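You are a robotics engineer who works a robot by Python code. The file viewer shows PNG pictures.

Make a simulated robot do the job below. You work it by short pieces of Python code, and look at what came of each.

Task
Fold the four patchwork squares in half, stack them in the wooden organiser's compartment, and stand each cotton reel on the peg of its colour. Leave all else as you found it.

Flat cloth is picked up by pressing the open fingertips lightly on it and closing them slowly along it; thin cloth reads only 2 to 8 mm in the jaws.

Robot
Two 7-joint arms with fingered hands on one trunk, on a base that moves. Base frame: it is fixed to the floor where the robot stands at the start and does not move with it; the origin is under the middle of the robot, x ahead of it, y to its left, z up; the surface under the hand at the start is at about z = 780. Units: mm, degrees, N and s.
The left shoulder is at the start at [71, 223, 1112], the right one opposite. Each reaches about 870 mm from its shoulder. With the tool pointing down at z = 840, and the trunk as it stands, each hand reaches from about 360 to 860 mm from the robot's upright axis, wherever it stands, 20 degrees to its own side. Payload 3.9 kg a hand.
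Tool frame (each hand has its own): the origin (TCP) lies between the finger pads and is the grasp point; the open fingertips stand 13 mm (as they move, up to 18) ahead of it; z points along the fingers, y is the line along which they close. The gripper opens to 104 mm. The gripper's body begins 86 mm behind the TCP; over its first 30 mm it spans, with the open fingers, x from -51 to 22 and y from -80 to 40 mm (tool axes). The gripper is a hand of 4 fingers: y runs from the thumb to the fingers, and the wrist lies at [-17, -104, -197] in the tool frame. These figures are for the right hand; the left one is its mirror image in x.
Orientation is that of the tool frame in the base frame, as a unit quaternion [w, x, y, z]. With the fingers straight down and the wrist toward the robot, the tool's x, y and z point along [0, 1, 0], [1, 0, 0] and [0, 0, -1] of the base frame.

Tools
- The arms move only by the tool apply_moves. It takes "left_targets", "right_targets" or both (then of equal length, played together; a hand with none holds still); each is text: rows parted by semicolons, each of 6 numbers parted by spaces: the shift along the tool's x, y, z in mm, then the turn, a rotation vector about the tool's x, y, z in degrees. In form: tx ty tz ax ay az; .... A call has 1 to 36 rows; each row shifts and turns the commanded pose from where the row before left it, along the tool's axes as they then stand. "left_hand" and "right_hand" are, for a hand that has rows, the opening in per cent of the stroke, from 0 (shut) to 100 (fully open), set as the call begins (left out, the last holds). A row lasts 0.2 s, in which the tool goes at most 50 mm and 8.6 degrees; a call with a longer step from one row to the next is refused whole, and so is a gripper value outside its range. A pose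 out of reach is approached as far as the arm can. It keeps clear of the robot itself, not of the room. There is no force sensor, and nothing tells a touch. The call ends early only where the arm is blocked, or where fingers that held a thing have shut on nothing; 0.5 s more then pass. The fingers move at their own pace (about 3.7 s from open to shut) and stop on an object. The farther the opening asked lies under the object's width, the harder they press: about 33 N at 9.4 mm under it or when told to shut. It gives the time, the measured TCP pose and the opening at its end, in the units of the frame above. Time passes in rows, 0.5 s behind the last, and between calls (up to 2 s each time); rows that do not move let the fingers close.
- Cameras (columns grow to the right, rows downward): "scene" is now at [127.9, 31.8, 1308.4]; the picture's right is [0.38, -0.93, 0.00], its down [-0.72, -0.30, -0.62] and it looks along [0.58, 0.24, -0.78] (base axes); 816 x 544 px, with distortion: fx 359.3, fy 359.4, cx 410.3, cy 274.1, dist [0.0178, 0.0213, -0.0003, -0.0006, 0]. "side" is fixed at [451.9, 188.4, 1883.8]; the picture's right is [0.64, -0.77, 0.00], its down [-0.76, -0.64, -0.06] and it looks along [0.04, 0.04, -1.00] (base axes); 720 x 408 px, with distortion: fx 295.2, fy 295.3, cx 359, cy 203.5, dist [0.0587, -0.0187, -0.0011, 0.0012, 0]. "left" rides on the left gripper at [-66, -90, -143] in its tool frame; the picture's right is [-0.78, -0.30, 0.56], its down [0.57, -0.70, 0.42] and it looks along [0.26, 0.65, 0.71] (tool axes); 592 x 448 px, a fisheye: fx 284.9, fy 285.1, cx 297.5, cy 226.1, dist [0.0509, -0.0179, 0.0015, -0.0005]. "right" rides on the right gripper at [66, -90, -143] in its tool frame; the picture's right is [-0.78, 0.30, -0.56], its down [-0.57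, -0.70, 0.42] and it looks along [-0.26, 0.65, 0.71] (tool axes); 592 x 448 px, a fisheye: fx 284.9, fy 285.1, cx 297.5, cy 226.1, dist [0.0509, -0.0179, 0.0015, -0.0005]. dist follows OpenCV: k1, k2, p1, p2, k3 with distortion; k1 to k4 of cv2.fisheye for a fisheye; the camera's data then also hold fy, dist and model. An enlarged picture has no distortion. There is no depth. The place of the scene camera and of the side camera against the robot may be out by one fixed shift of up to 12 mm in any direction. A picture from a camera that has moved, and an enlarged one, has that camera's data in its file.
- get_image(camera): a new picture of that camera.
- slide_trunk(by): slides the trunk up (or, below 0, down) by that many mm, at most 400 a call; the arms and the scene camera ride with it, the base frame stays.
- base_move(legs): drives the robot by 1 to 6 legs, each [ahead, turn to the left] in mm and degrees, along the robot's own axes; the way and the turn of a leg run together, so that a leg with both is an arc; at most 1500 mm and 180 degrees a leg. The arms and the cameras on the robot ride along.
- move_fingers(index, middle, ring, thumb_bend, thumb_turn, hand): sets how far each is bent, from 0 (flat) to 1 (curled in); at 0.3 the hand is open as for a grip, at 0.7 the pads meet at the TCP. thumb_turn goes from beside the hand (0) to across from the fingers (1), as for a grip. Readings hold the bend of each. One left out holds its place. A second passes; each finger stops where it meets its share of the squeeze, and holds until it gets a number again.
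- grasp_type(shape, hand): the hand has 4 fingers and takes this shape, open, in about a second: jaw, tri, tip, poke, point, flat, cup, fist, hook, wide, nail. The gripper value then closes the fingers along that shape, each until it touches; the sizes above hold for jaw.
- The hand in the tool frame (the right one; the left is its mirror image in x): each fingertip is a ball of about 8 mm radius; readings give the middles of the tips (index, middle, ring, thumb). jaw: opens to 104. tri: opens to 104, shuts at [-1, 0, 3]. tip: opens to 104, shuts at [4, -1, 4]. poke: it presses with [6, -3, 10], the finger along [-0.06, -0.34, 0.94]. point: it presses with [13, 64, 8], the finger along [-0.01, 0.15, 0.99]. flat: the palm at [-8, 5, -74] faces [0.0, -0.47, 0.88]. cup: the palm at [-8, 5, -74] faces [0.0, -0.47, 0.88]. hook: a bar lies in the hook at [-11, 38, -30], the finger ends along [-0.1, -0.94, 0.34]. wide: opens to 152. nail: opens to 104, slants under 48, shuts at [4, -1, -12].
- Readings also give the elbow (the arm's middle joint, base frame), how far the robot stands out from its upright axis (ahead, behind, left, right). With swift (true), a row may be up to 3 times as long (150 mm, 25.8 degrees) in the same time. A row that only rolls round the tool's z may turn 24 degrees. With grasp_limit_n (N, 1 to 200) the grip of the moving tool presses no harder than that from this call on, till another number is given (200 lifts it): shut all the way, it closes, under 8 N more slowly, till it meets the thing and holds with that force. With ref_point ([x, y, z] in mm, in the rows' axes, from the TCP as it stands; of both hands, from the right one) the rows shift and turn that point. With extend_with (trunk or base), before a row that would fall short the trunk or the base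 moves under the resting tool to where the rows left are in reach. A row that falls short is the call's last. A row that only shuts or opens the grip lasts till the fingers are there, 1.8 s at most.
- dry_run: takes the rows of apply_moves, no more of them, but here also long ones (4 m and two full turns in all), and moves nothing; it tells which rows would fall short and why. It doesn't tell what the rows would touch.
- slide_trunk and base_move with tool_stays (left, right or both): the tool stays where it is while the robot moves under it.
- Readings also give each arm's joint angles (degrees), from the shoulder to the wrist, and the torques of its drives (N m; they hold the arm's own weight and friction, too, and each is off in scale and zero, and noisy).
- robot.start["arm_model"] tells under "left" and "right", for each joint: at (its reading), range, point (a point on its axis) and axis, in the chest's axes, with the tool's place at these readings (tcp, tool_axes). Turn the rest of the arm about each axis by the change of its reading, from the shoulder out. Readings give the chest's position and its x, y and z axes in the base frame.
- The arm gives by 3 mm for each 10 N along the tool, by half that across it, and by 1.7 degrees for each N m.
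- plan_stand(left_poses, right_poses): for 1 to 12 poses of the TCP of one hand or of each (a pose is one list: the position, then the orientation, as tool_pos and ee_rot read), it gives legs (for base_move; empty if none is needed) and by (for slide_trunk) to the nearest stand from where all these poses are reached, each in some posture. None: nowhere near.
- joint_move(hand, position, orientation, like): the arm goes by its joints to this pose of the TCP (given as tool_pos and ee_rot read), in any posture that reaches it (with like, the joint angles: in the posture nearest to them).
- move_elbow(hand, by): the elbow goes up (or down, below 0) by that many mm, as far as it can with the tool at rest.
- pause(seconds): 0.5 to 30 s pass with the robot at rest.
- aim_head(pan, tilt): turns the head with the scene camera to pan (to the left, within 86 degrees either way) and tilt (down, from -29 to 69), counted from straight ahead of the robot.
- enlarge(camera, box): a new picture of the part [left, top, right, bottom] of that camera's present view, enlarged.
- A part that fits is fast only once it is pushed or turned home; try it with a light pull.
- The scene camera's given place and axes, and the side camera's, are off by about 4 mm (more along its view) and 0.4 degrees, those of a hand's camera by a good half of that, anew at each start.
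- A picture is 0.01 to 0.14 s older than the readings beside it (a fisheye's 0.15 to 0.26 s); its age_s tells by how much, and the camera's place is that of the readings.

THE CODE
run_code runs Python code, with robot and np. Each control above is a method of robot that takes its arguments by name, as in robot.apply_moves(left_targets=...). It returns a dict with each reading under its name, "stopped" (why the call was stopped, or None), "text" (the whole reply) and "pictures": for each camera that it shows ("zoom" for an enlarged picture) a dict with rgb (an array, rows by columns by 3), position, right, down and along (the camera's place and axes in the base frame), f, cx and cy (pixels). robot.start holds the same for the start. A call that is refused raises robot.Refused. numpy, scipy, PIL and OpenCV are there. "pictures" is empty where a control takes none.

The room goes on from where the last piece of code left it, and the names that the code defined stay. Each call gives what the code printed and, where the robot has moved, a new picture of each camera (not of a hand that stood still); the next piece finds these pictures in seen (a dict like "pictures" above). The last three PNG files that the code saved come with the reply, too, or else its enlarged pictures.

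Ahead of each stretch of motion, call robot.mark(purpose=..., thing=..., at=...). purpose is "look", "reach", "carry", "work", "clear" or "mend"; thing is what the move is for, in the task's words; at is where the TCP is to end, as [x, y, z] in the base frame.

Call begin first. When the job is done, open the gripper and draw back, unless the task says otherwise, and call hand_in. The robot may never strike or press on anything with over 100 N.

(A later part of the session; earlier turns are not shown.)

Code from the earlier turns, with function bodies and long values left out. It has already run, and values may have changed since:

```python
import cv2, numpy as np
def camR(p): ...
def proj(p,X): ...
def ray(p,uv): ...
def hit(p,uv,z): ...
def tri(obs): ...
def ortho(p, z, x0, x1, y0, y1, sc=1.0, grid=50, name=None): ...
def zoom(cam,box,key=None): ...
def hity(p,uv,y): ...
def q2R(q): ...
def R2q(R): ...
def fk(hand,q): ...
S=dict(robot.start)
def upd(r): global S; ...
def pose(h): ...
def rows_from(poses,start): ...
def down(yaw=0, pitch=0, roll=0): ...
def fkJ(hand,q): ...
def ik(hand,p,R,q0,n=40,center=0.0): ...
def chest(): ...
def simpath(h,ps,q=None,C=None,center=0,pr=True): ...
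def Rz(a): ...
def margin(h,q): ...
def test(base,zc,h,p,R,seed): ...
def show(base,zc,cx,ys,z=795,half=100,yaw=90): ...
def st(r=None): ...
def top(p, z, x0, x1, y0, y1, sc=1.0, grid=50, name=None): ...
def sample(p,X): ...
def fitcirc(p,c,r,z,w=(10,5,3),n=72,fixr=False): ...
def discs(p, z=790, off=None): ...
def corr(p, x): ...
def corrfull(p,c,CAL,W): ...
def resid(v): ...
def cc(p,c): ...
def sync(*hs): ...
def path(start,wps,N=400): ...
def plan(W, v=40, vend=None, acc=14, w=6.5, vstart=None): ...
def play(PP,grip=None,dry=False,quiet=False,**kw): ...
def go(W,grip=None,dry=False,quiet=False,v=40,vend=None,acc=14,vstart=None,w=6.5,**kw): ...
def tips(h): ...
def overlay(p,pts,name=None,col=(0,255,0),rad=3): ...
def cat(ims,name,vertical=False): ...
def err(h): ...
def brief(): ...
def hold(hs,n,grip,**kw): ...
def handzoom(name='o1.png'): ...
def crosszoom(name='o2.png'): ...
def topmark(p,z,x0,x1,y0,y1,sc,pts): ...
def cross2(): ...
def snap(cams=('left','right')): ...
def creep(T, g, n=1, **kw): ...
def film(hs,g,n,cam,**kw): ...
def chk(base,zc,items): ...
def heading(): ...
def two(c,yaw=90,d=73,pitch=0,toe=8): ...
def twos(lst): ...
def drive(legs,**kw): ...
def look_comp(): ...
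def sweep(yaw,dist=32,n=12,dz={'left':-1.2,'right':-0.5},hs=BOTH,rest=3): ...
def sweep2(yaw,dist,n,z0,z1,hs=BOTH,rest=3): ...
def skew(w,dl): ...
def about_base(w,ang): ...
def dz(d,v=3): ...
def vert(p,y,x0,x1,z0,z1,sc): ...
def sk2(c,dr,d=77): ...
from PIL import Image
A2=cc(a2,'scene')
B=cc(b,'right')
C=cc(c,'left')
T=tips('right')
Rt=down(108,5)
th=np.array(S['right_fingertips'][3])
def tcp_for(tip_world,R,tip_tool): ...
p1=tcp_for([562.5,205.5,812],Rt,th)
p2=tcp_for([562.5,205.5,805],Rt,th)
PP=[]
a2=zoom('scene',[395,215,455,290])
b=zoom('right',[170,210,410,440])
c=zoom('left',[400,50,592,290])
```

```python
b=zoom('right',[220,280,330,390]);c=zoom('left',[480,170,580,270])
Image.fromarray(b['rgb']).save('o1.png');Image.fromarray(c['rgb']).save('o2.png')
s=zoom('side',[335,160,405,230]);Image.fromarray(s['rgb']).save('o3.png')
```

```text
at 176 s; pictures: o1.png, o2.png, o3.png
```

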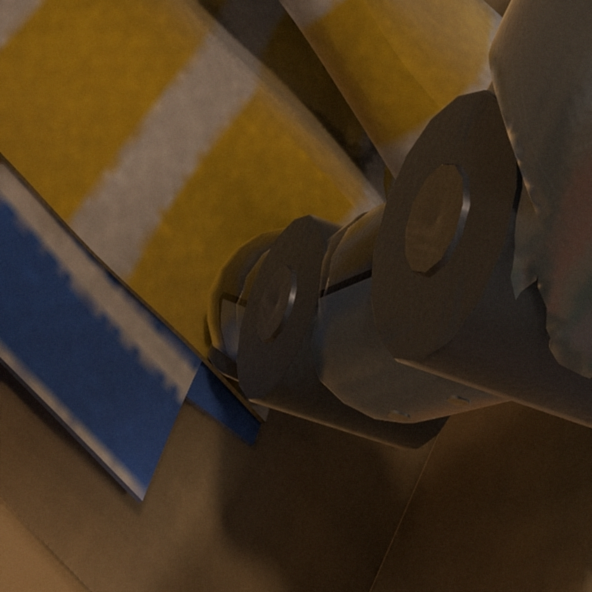

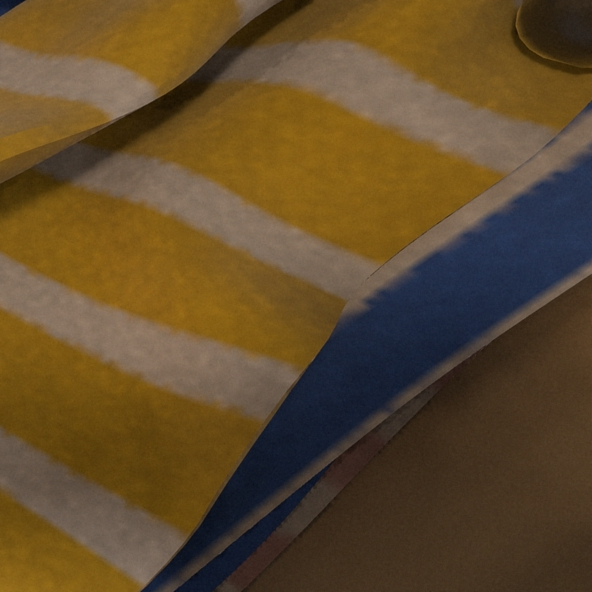

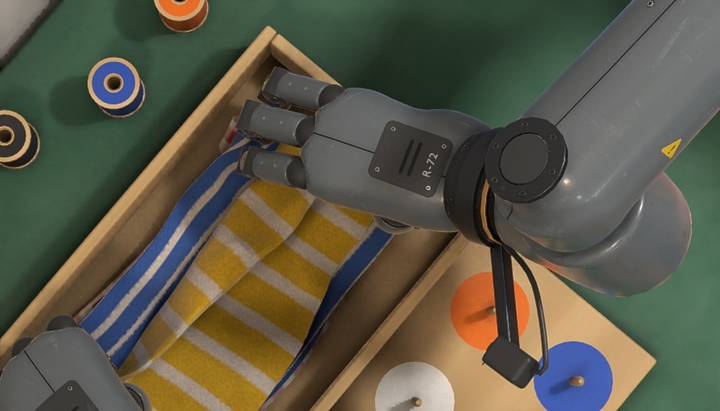

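```python
B=cc(b,'right')
print('blue top',hit(B,(143,500),792),'blue low',hit(B,(254,443),791),'yellow top',hit(B,(263,420),796))
c=zoom('left',[500,160,592,252]);Image.fromarray(c['rgb']).save('o1.png')
c0=robot.get_image(camera='left')['pictures']['left'];print(proj(cc(c0,'left'),tips('right')[3]))
top(cc(s,'side'),797,440,620,160,350,4,name='o2.png')
```

```text
blue top [569.5 202.3 792. ] blue low [577.5 217.5 791. ] yellow top [575.4 216.9 796. ]
[[583.5 152.6]]
at 176 s; pictures: o1.png, o2.png
```

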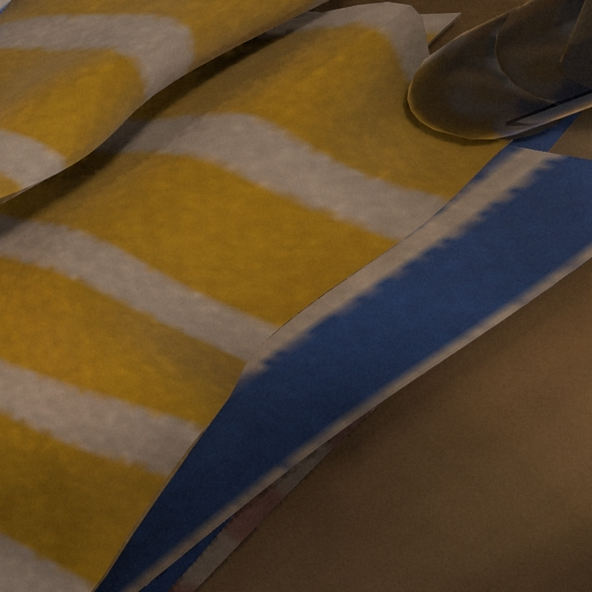

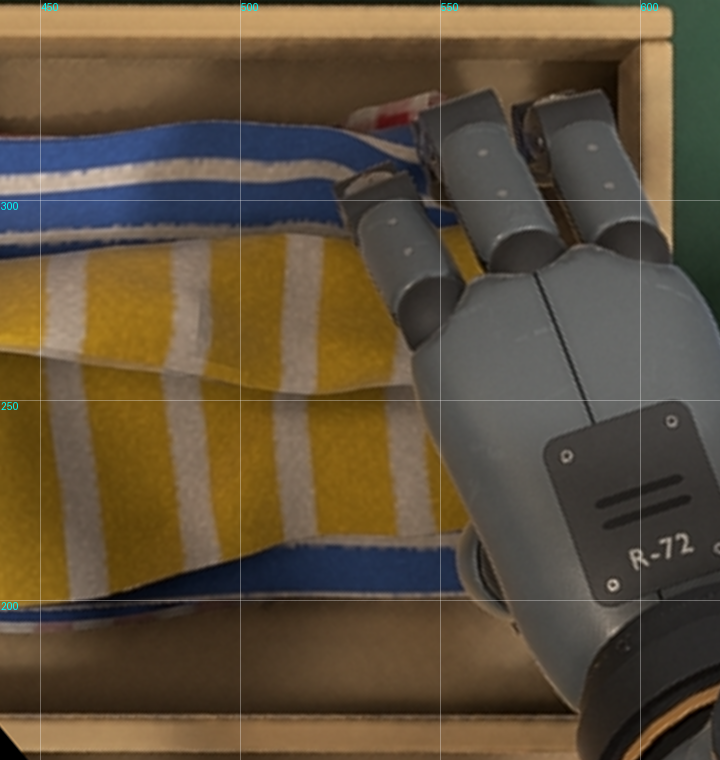

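```python
Cn=cc(c,'left')
print('now',[hit(Cn,(460,12),z) for z in (792,795,798)])
print('before',[hit(C,(445,402),z) for z in (792,795,798)])
print('blue top before',hit(C,(529,468),792),' yellow top before',hit(C,(520,439),797))
c2=zoom('left',[540,120,592,200]);Image.fromarray(c2['rgb']).save('o1.png')
c3=zoom('left',[470,150,592,272]);Image.fromarray(c3['rgb']).save('o2.png')
```

```text
now [array([585.2, 241.1, 792. ]), array([582.5, 240.2, 795. ]), array([579.8, 239.3, 798. ])]
before [array([584.7, 231.5, 792. ]), array([582. , 230.8, 795. ]), array([579.3, 230. , 798. ])]
blue top before [562.7 190.1 792. ]  yellow top before [570.6 199.9 797. ]
at 176 s; pictures: o1.png, o2.png
```

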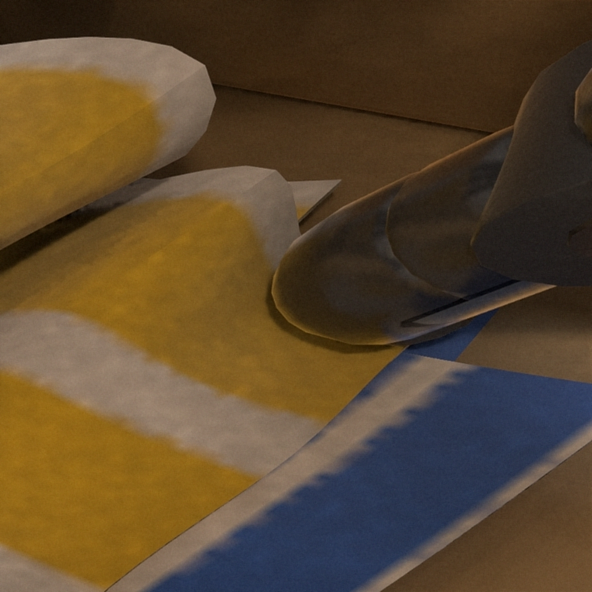

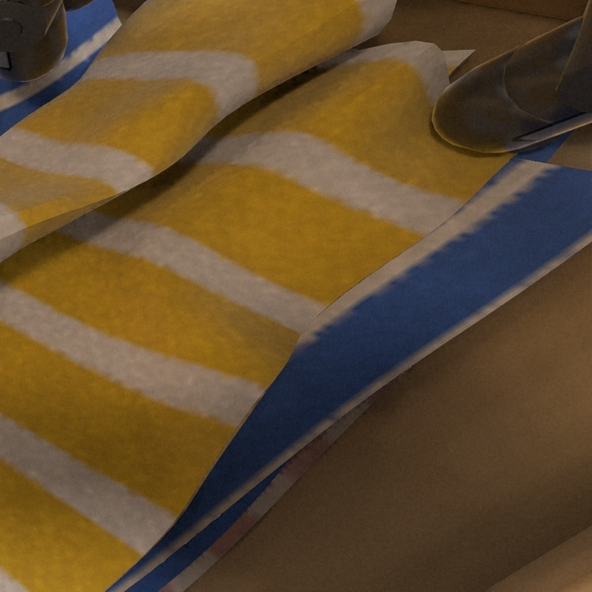

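```python
C2=cc(c2,'left');C3=cc(c3,'left')
def hitx(p,uv,x):
    d=ray(p,uv);o=np.array(p['position']);return o+d*(x-o[0])/d[0]
print('thumb edge',hitx(C2,(273,285),566),hitx(C2,(350,345),568))
for n_,uv in [('flap tip',(215,95)),('flap top',(165,40)),('flap under',(180,160)),('wave top',(265,168))]: print(n_,hitx(C2,uv,573))
for n_,uv in [('flap tip s8',(258,90)),('flap under s8',(220,122)),('wave s8',(280,135))]: print(n_,hitx(C3,uv,544))
for n_,uv in [('flap tip s7',(152,165)),('flap under s7',(125,192))]: print(n_,hitx(C3,uv,515))
# plan scoop
path_=[(567.5,226,804,17),(566,228,810,19),(563,233,814,23),(559,242,815,28),(556,254,815,31),(553,268,815,31),(551,282,815,31),(550,294,815,31),(550,302,817,31)]
PP=[]
for (x,y,z,pt) in path_:
    R_=down(106,pt);p_=tcp_for([x,y,z],R_,th);PP.append((p_,R_))
    print(p_,[p_+R_@np.array(t) for t in S['right_fingertips'][:3]],'cam',p_+R_@np.array([66,-90,-143]),'wrist',p_+R_@np.array([-17,-104,-197]))
play({'right':PP},dry=True)
```

```text
thumb edge [566.  234.9 794.9] [568.  225.9 786.1]
flap tip [573.  251.7 814. ]
flap top [573.  258.7 820.5]
flap under [573.  252.2 803. ]
wave top [573.  243.9 804.7]
flap tip s8 [544.  253.8 816. ]
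flap under s8 [544.  259.1 803. ]
wave s8 [544.  247.4 805.3]
flap tip s7 [515.  251.7 824.9]
flap under s7 [515.  256.4 812. ]
[557.1 262.5 819.1] [array([536.9, 295.6, 827. ]), array([557. , 302.9, 826.8]), array([578.3, 307.5, 830.1])] cam [528.9 121.4 929.5] wrist [616.8 116.2 977. ]
[555.8 264.  826.4] [array([535.7, 296.8, 835.7]), array([555.7, 304. , 835.5]), array([577. , 308.6, 838.7])] cam [528.6 119.2 932.3] wrist [616.9 112.5 978.8]
[553.1 267.8 832.9] [array([533.2, 299.9, 844.8]), array([553.3, 307.2, 844.7]), array([574.6, 311.5, 847.8])] cam [527.9 116.3 929.4] wrist [617.1 106.5 973.6]
[549.6 275.1 837. ] [array([530. , 306.1, 852. ]), array([550.1, 313.3, 852.1]), array([571.5, 317.4, 855. ])] cam [526.6 116.  921. ] wrist [616.8 102.6 962.1]
[546.9 285.9 838.8] [array([527.6, 316.1, 855.6]), array([547.7, 323.4, 855.7]), array([569.1, 327.3, 858.5])] cam [525.1 122.8 915. ] wrist [615.8 107.4 954.1]
[543.9 299.9 838.8] [array([524.6, 330.1, 855.6]), array([544.7, 337.4, 855.7]), array([566.1, 341.3, 858.5])] cam [522.1 136.8 915. ] wrist [612.8 121.4 954.1]
[541.9 313.9 838.8] [array([522.6, 344.1, 855.6]), array([542.7, 351.4, 855.7]), array([564.1, 355.3, 858.5])] cam [520.1 150.8 915. ] wrist [610.8 135.4 954.1]
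[540.9 325.9 838.8] [array([521.6, 356.1, 855.6]), array([541.7, 363.4, 855.7]), array([563.1, 367.3, 858.5])] cam [519.1 162.8 915. ] wrist [609.8 147.4 954.1]
[540.9 333.9 840.8] [array([521.6, 364.1, 857.6]), array([541.7, 371.4, 857.7]), array([563.1, 375.3, 860.5])] cam [519.1 170.8 917. ] wrist [609.8 155.4 956.1]
rows 9 every row is in reach
right fingertips at the last pose, as now bent (base frame): [[522.0, 363.0, 857.0], [542.0, 369.0, 857.0], [564.0, 373.0, 861.0], [551.0, 301.0, 818.0]]
at 176 s; pictures: scene, side
```

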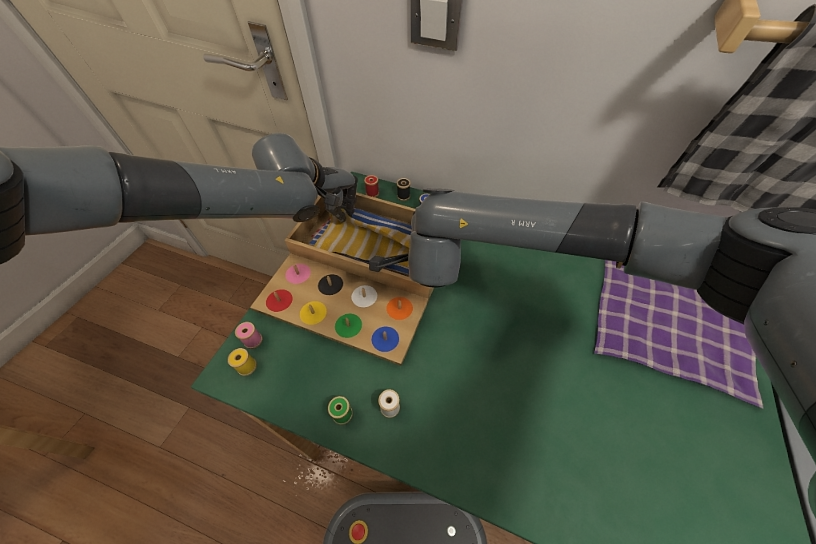

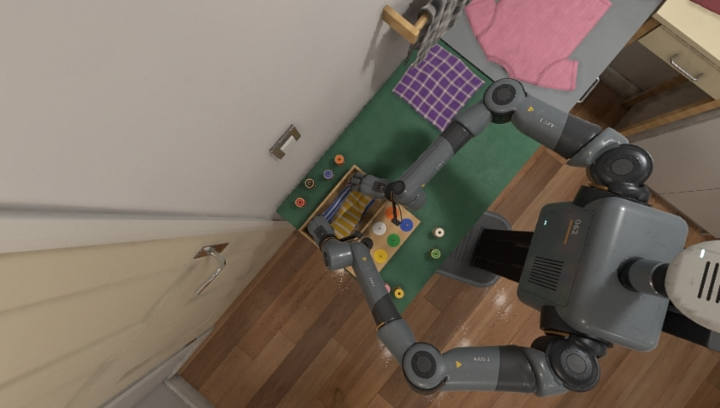

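```python
path_=[(567.5,226,804,17),(565,226,810,19),(558,228,815,22),(549,233,817,25),(542,242,817,27),(538,253,816,28),(537,265,816,28),(537,277,817,28),(537,288,818,28),(537,296,818,28),(537,300,818,28)]
PP=[]
for k,(x,y,z,pt) in enumerate(path_):
    R_=down(max(102,108-k),pt);PP.append((tcp_for([x,y,z],R_,th),R_))
play({'right':PP})
brief();print(tips('right'))
s=zoom('side',[300,155,405,260]);top(cc(s,'side'),797,290,620,150,360,2.6,name='o1.png')
b=zoom('right',[60,60,410,440]);c=zoom('left',[380,50,592,330])
cat([Image.fromarray(b['rgb']),Image.fromarray(c['rgb'])],'o2.png')
```

```text
t 178.4 stopped None base [745.3, -323.1, 111.3] chest [744.1, -325.7, 1201.9]
  left [372.0, 285.3, 828.1] z [0.0, -0.0, -1.0] yaw 81.9 w 0.0 elb [298.1, -123.1, 1193.1] q [78.8, 44.8, -104.8, 76.8, 71.2, -21.5, 37.1]
  right [530.6, 332.1, 839.8] z [-0.1, 0.45, -0.89] yaw 102.2 w 62.4 elb [831.2, 117.0, 1206.0] q [87.6, 26.9, -109.1, 76.5, -157.0, 62.0, -61.9]
  err right [ 0.7 -1.6 -0.2] tips [[10.3, 38.1, 3.3], [-11.0, 39.4, 3.9], [-32.7, 39.0, 0.4], [0.3, -40.4, 2.9]]
left cmd [372. 286. 828.] err [ 0.  -0.7  0.1] w 0.0 bend [0.71, 0.73, 0.72, 0.63, 1.0] tq [19.56, 5.92, 7.98, -1.83, -0.67, 0.55, -0.07] tipz [3.0, 2.7, 1.5, 0.6]
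right cmd [529.9 333.7 840. ] err [ 0.7 -1.6 -0.2] w 62.4 bend [0.46, 0.46, 0.46, 0.47, 0.99] tq [18.55, 5.69, 6.29, -2.16, -0.66, 0.37, 0.06] tipz [3.3, 3.9, 0.4, 2.9]
[[513.1 364.4 854.6]
 [533.6 370.3 854.7]
 [555.2 372.9 857.5]
 [537.6 298.4 818.4]]
at 178 s; pictures: scene, right, side, o1.png, o2.png
```

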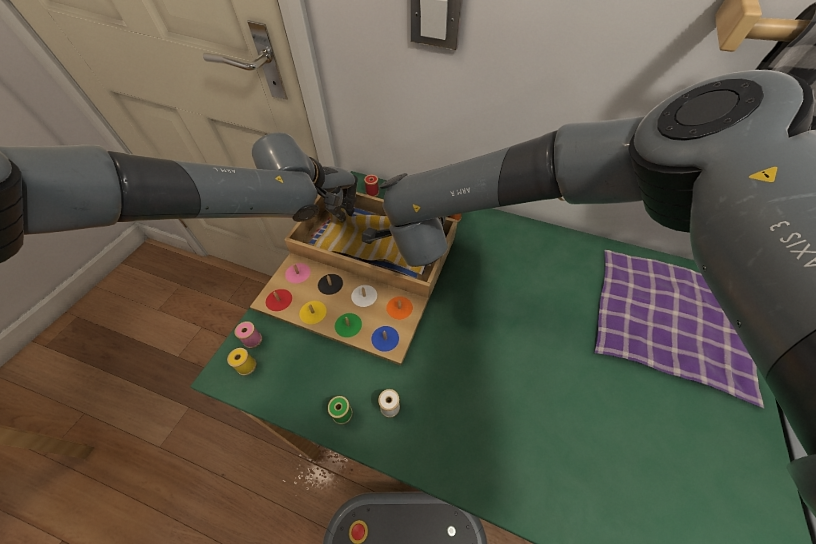

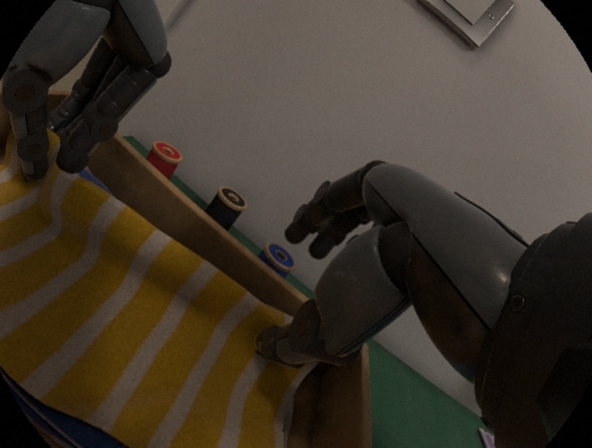

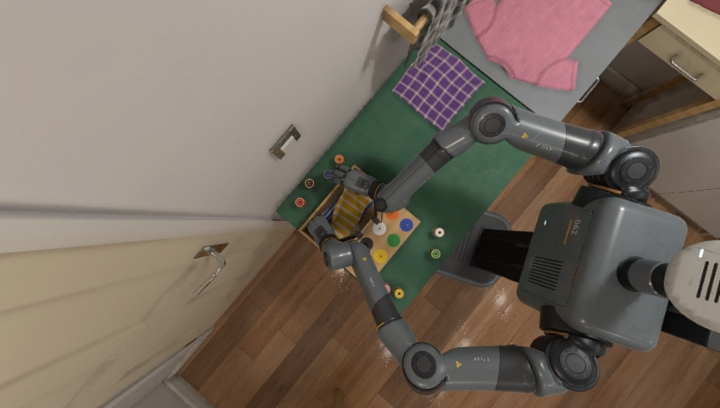

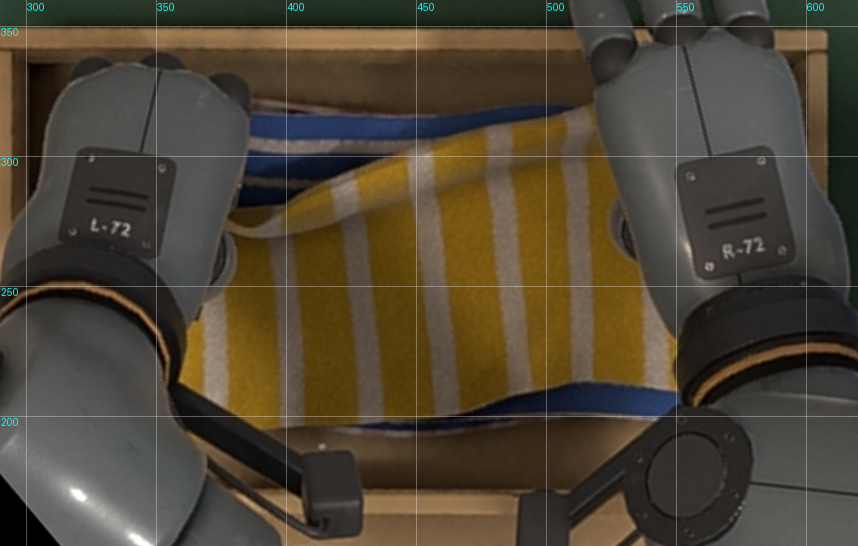

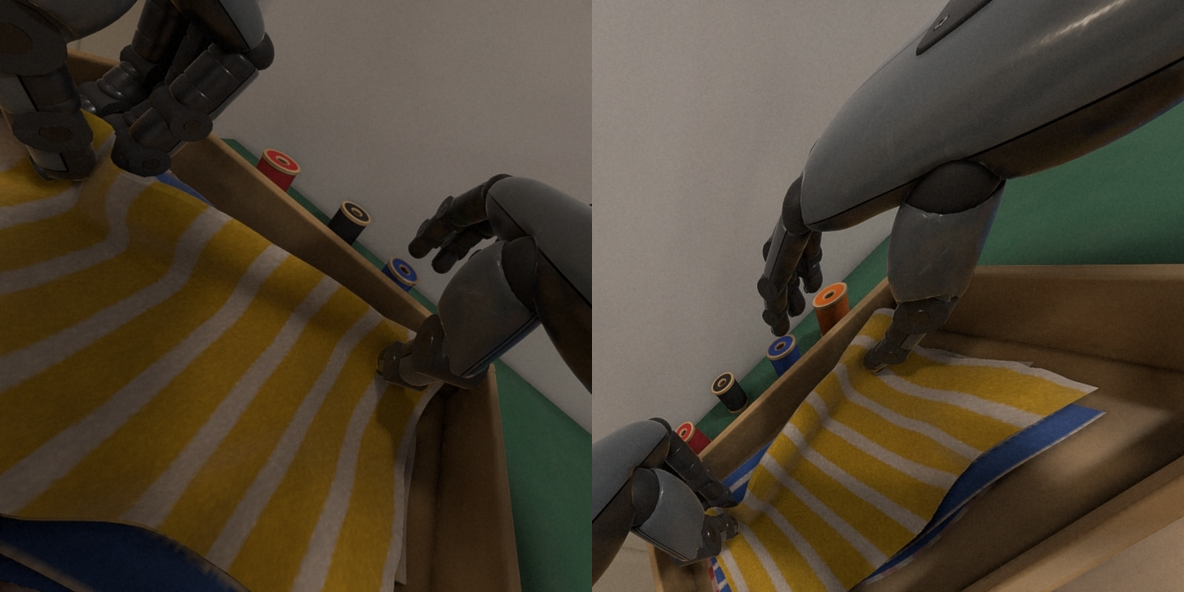

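```python
robot.mark(purpose='clear',thing='yellow patchwork square',at=[372,300,885])
PP=[]
for (y,z,pt) in [(285.5,828,0),(285,828,1),(285,828,3),(285,829,5),(286,833,8),(288,839,11),(293,845,14),(301,851,16),(309,858,16),(314,868,16),(314,882,14),(311,894,12)]:
    PP.append((np.array([372.,y,z]),down(82,pt)))
play({'left':PP},grip=30)
brief()
s=zoom('side',[300,155,405,260]);top(cc(s,'side'),797,290,620,150,360,2.6,name='o1.png')
b=zoom('right',[0,60,410,440]);c=zoom('left',[200,150,592,448])
cat([Image.fromarray(b['rgb']),Image.fromarray(c['rgb'])],'o2.png')
```

```text
t 182.1 stopped None base [745.3, -323.1, 111.3] chest [744.2, -325.9, 1202.2]
  left [371.7, 310.2, 894.2] z [0.03, 0.21, -0.98] yaw 82.1 w 31.0 elb [276.0, -150.0, 1197.0] q [76.4, 51.7, -98.6, 82.4, 47.9, -16.4, 54.5]
  right [530.5, 331.7, 839.8] z [-0.1, 0.45, -0.89] yaw 102.2 w 62.4 elb [831.2, 117.0, 1206.0] q [87.6, 26.9, -109.1, 76.5, -157.0, 62.0, -61.9]
  err left [-0.3 -0.8  0.2] tips [[-8.8, 22.6, 3.9], [11.3, 24.3, 4.0], [31.7, 23.9, -0.4], [-0.4, -23.8, 3.2]]
left cmd [372. 311. 894.] err [-0.3 -0.8  0.2] w 31.0 bend [0.58, 0.58, 0.58, 0.57, 1.0] tq [19.11, 5.59, 8.93, -1.29, -0.58, 0.52, -0.06] tipz [3.9, 4.0, -0.4, 3.2]
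right cmd [529.9 333.7 840. ] err [ 0.6 -2.  -0.2] w 62.4 bend [0.46, 0.46, 0.46, 0.47, 0.99] tq [19.27, 5.82, 6.31, -2.08, -0.65, 0.42, 0.06] tipz [3.3, 3.9, 0.4, 2.9]
at 182 s; pictures: scene, left, side, o1.png, o2.png
```

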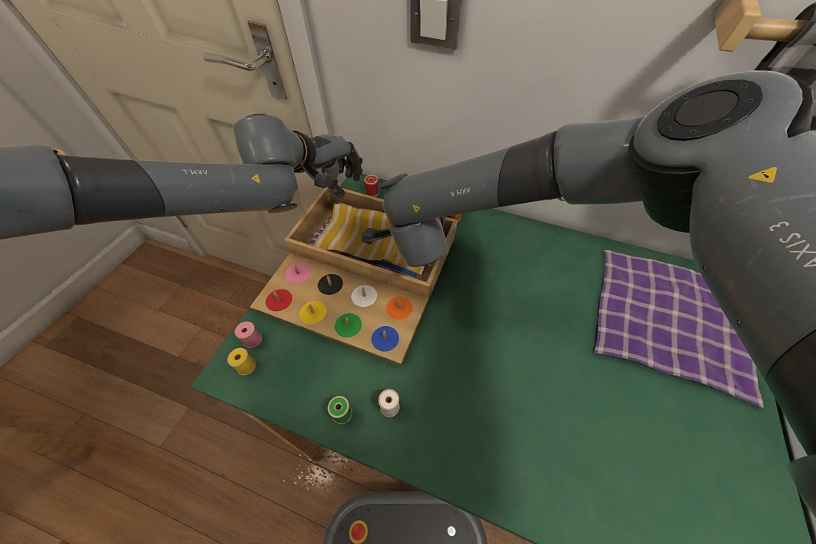

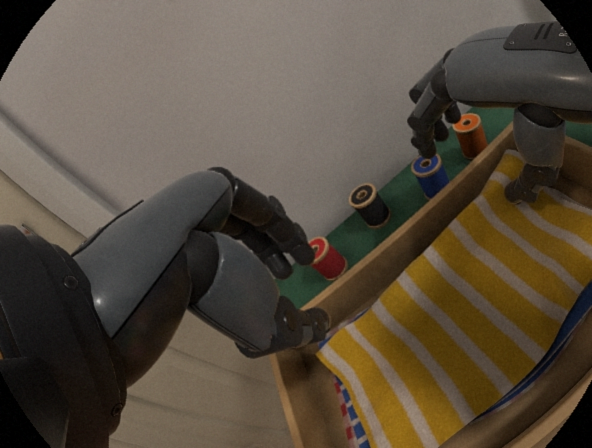

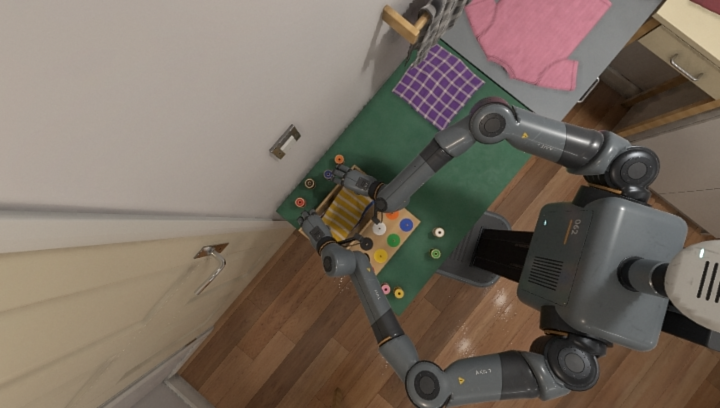

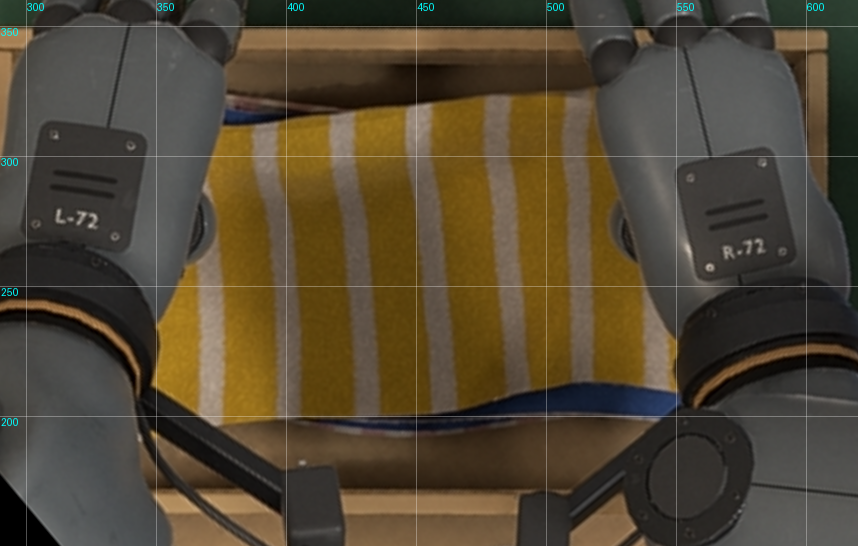

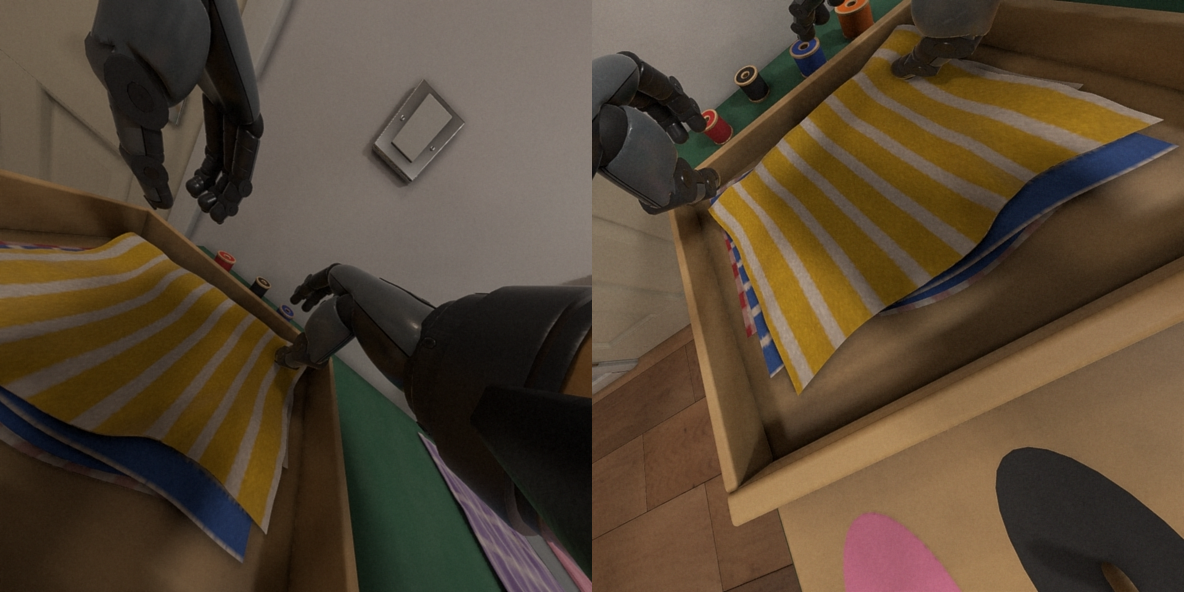

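```python
B=cc(b,'right');C=cc(c,'left')
print('y top',tri([(B,(265,533)),(C,(571,120))]),hit(B,(265,533),797))
print('y low',tri([(B,(285,467)),(C,(490,86))]),hit(B,(285,467),795))
print('b top',tri([(B,(245,562)),(C,(586,146))]),hit(B,(245,562),792))
print('y left',hit(C,(208,394),792))
b2=zoom('right',[150,300,330,448]);Image.fromarray(b2['rgb']).save('o1.png')
c2=zoom('left',[490,150,592,252]);Image.fromarray(c2['rgb']).save('o2.png')
a=zoom('scene',[280,170,470,310]);Image.fromarray(a['rgb']).save('o3.png')
```

```text
y top (array([579.1, 207.8, 790. ]), array([0.5, 0.5])) [574.5 205.8 797. ]
y low (array([587.1, 238.1, 787.6]), array([0.5, 0.5])) [581.8 234.4 795. ]
b top (array([575.7, 198.9, 779.4]), array([0.3, 0.3])) [569.2 197.  792. ]
y left [329.7 187.1 792. ]
at 182 s; pictures: o1.png, o2.png, o3.png
```

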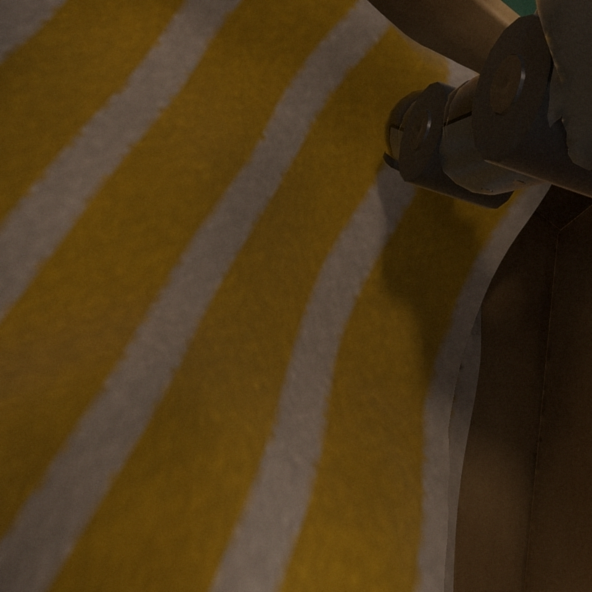

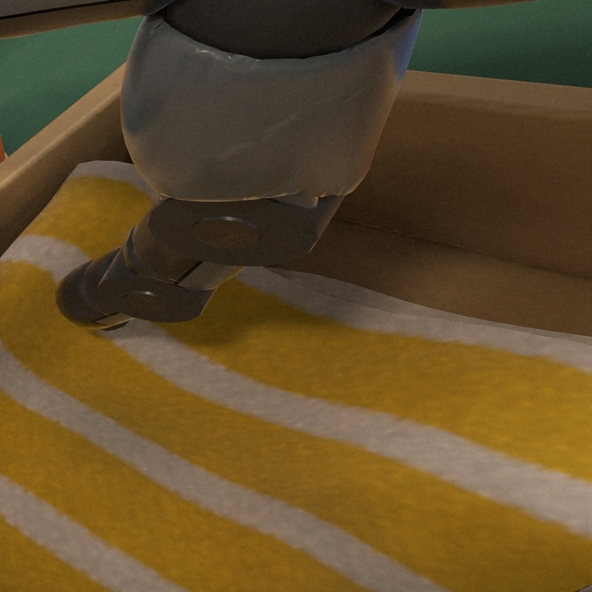

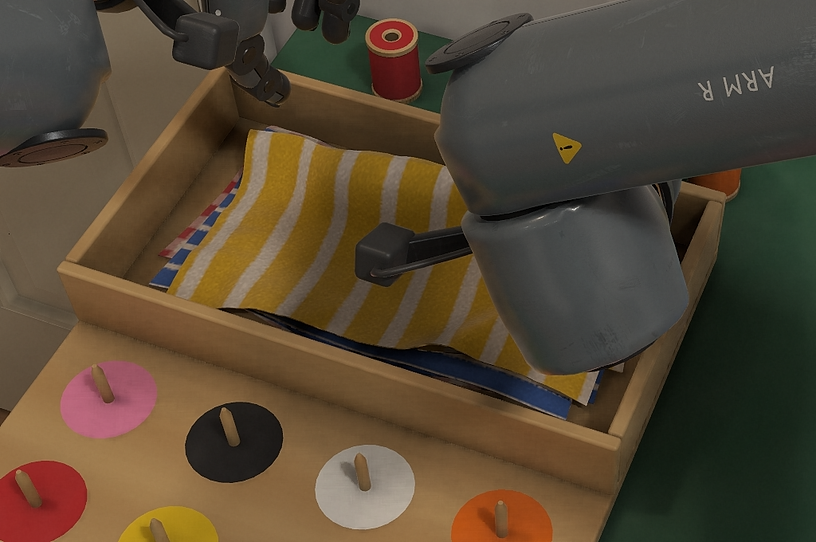

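```python
C2=cc(c2,'left');B2=cc(b2,'right')
t=tips('right')[3];print('thumb proj',proj(C2,t),proj(B2,t))
# correct left cam by shifting so that thumb centre projects at observed place
obs=np.array([82,300.]);d=ray(C2,obs);o=np.array(C2['position']);shift=(t-o)-d*np.dot(t-o,d);print('shift',shift)
C2s=dict(C2);C2s['position']=o+shift
print('right edge top');
for uv in [(85,162),(125,162),(265,268),(310,292),(360,312),(420,322),(500,332),(585,342)]: print(uv,hitx(C2s,uv,572))
print('right edge low')
for uv in [(290,270),(350,285),(410,302),(470,318),(580,336)]: print(uv,hitx(C2s,uv,578))
print('stripe 8 (x=541)')
for uv in [(5,250),(50,248),(80,268),(130,348),(200,378),(280,400),(360,410),(440,435),(520,470),(585,505)]: print(uv,hitx(C2s,uv,541))
print('stripe 7 (x=512)')
for uv in [(5,365),(60,405),(130,440),(200,468),(270,505),(350,555)]: print(uv,hitx(C2s,uv,512))
```

```text
thumb proj [[116.8 300.2]] [[418.2 135.1]]
shift [ 4.  -5.3 -0.9]
right edge top
(85, 162) [572.  326.9 825.5]
(125, 162) [572.  315.9 829.2]
(265, 268) [572.  283.7 804. ]
(310, 292) [572.  274.5 800.3]
(360, 312) [572.  265.  798.8]
(420, 322) [572.  255.2 801.9]
(500, 332) [572.  244.  806.4]
(585, 342) [572.  233.7 810.8]
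right edge low
(290, 270) [578.  282.8 797.6]
(350, 285) [578.  271.2 798.7]
(410, 302) [578.  260.7 799. ]
(470, 318) [578.  251.2 799.6]
(580, 336) [578.  236.8 803.9]
stripe 8 (x=541)
(5, 250) [541.  323.1 821.5]
(50, 248) [541.  308.5 829.9]
(80, 268) [541.  300.9 826. ]
(130, 348) [541.  290.  799.4]
(200, 378) [541.  273.4 799.6]
(280, 400) [541.  257.3 804.8]
(360, 410) [541.  244.2 813.3]
(440, 435) [541.  232.8 815.7]
(520, 470) [541.  222.4 814.7]
(585, 505) [541.  214.4 812.1]
stripe 7 (x=512)
(5, 365) [512.  296.1 819. ]
(60, 405) [512.  281.7 813.3]
(130, 440) [512.  264.7 814.6]
(200, 468) [512.  250.2 818.7]
(270, 505) [512.  237.7 818.7]
(350, 555) [512.  225.1 815.7]
at 182 s; pictures: none, as the robot has not moved
```

```python
a3=zoom('scene',[408,252,440,284]);Image.fromarray(a3['rgb']).save('o1.png')
b3=zoom('right',[190,350,370,448]);Image.fromarray(b3['rgb']).save('o2.png')
b4=zoom('right',[0,60,410,440]);Image.fromarray(b4['rgb']).resize((1184,1184)).crop((300,700,800,1184)).resize((1000,968)).save('o3.png')
print(a3['position'],b4['f'],b4['rgb'].shape)
```

```text
[ 696.4 -205.4 1393. ] 138.0 (592, 592, 3)
at 182 s; pictures: o1.png, o2.png, o3.png
```

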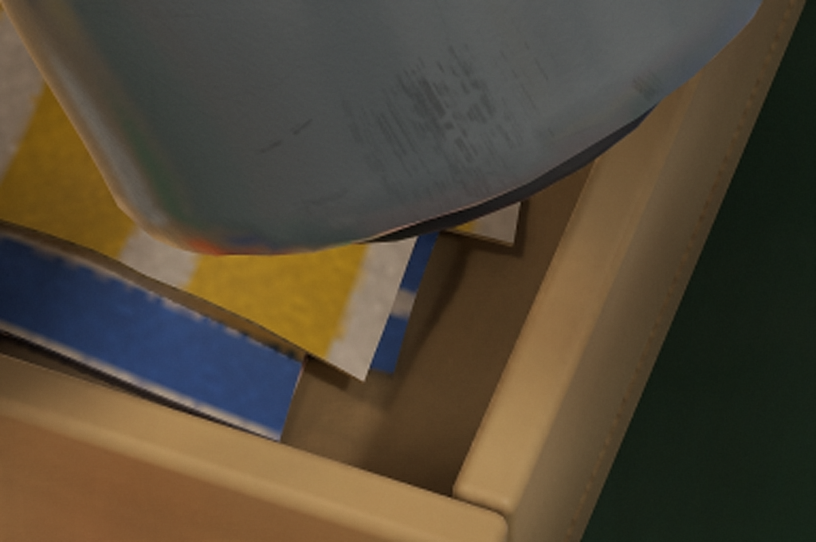

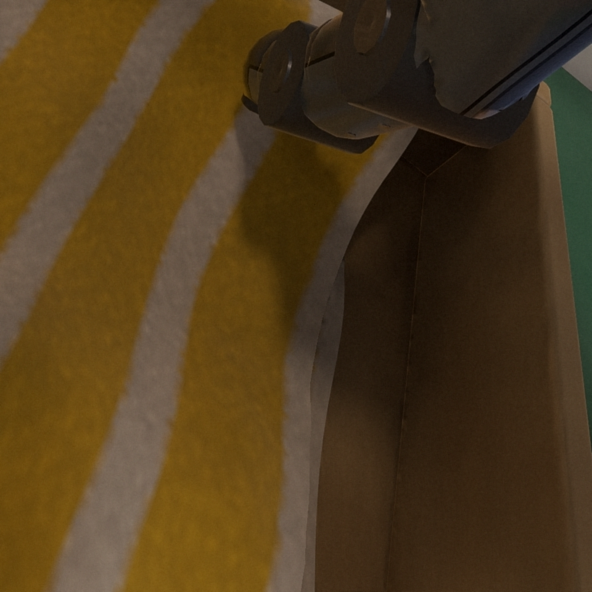

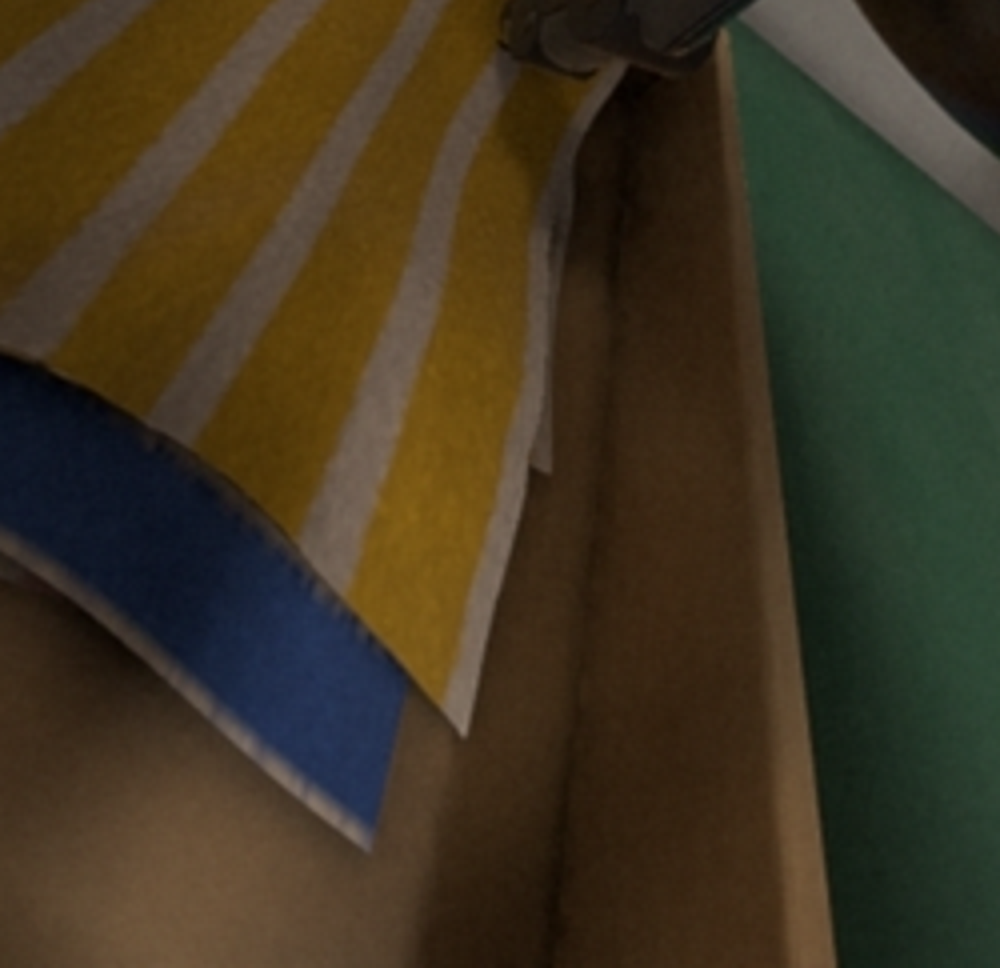

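```python
A3=cc(a3,'scene');B4=cc(b4,'right')
print('low',tri([(A3,(514,244)),(B4,(287.5,468.3))]))
print('top',tri([(A3,(365,380)),(B4,(266.3,534.3))]))
print('btop',tri([(A3,(281,442)),(B4,(242.5,563))]))
print('blow',hit(A3,(393,374),789),'blue edge',hit(A3,(437,233),791),hit(A3,(437,233),795))
print('wall inner top',hit(A3,(455,490),831.5),hit(A3,(595,160),831.5))
print('floor/wall by right cam',hit(B4,((300+570/2)/2,(700+700/2)/2),787),hit(B4,((300+605/2)/2,(700+350/2)/2),787))
print('floor/wall by right cam z790',hit(B4,((300+570/2)/2,(700+700/2)/2),790))
```

```text
low (array([584.6, 234.5, 793.8]), array([0.7, 0.7]))
top (array([574.9, 205.1, 797.2]), array([0.6, 0.6]))
btop (array([567.3, 195.8, 792.1]), array([0.7, 0.7]))
blow [575.9 212.  789. ] blue edge [574.1 233.7 791. ] [574.9 230.8 795. ]
wall inner top [597.3 170.5 831.5] [596.9 222.2 831.5]
floor/wall by right cam [600.2 216.6 787. ] [600.1 263.2 787. ]
floor/wall by right cam z790 [598.  215.6 790. ]
at 182 s; pictures: none, as the robot has not moved
```

```python
robot.mark(purpose='mend',thing='yellow patchwork square',at=[551,208,799])
go({'right':[(np.array([532,326,856.]),down(101,25)),(np.array([544,268,868.]),down(97,12)),(np.array([550,211,858.]),down(94,0,0))]},v=26,vend=6,quiet=True)
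r=robot.move_fingers(hand='right',index=1.0,middle=1.0,ring=0.5,thumb_bend=0.1,thumb_turn=0.0);upd(r)
print(S['right_fingertips'],S['right_bend']);st()
```

```text
[[5.8, -8.8, -11.4], [-10.9, -6.0, -15.2], [-31.9, 33.6, 0.9], [56.6, -71.9, -16.7]] [0.79, 0.79, 0.5, 0.13, 0.6]
t 185.1 stopped None base [745.3, -323.1, 111.3] chest [744.2, -325.7, 1202.2]
  left [371.7, 310.5, 894.0] z [0.03, 0.21, -0.98] yaw 82.1 w 31.0 elb [276.0, -150.0, 1197.0] q [76.4, 51.6, -98.6, 82.4, 47.9, -16.4, 54.5]
  right [550.8, 209.2, 858.5] z [-0.0, 0.0, -1.0] yaw 94.0 w 65.3 elb [862.9, 124.0, 1240.9] q [91.3, 35.4, -101.1, 89.1, -123.3, 66.6, -75.6]
at 185 s; pictures: scene, right, side
```

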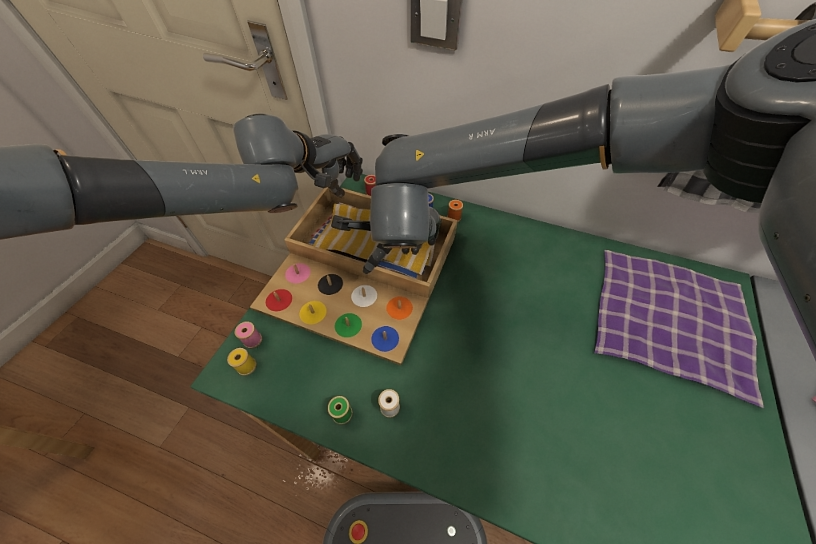

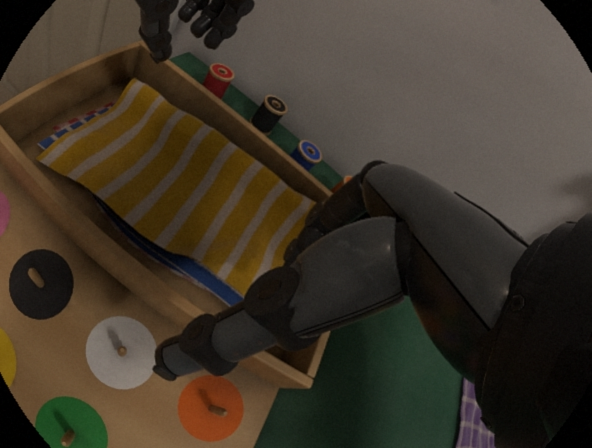

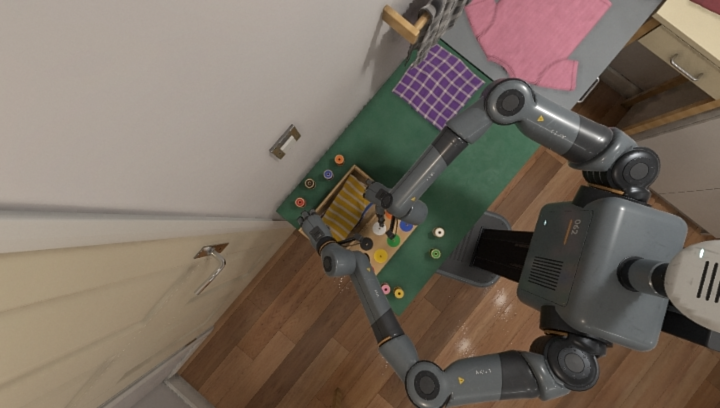

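```python
r=robot.pause(seconds=0.5);upd(r)
print(S['right_fingertips'],S['right_bend']);print(tips('right'))
a=zoom('scene',[360,190,470,300]);Image.fromarray(a['rgb']).save('o1.png')
c=zoom('left',[330,60,592,400]);Image.fromarray(c['rgb']).save('o2.png')
s=zoom('side',[300,155,405,260]);top(cc(s,'side'),797,290,620,150,360,2.6,name='o3.png')
```

```text
[[6.5, -17.1, -22.0], [-11.8, -18.6, -33.7], [-31.9, 33.6, 0.9], [81.0, -66.4, -36.4]] [0.84, 0.89, 0.5, 0.06, 0.4]
[[545.6 191.6 880.5]
 [564.  191.4 892.1]
 [580.3 245.  857.5]
 [474.8 137.2 895.1]]
at 186 s; pictures: scene, right, side, o1.png, o2.png, o3.png
```

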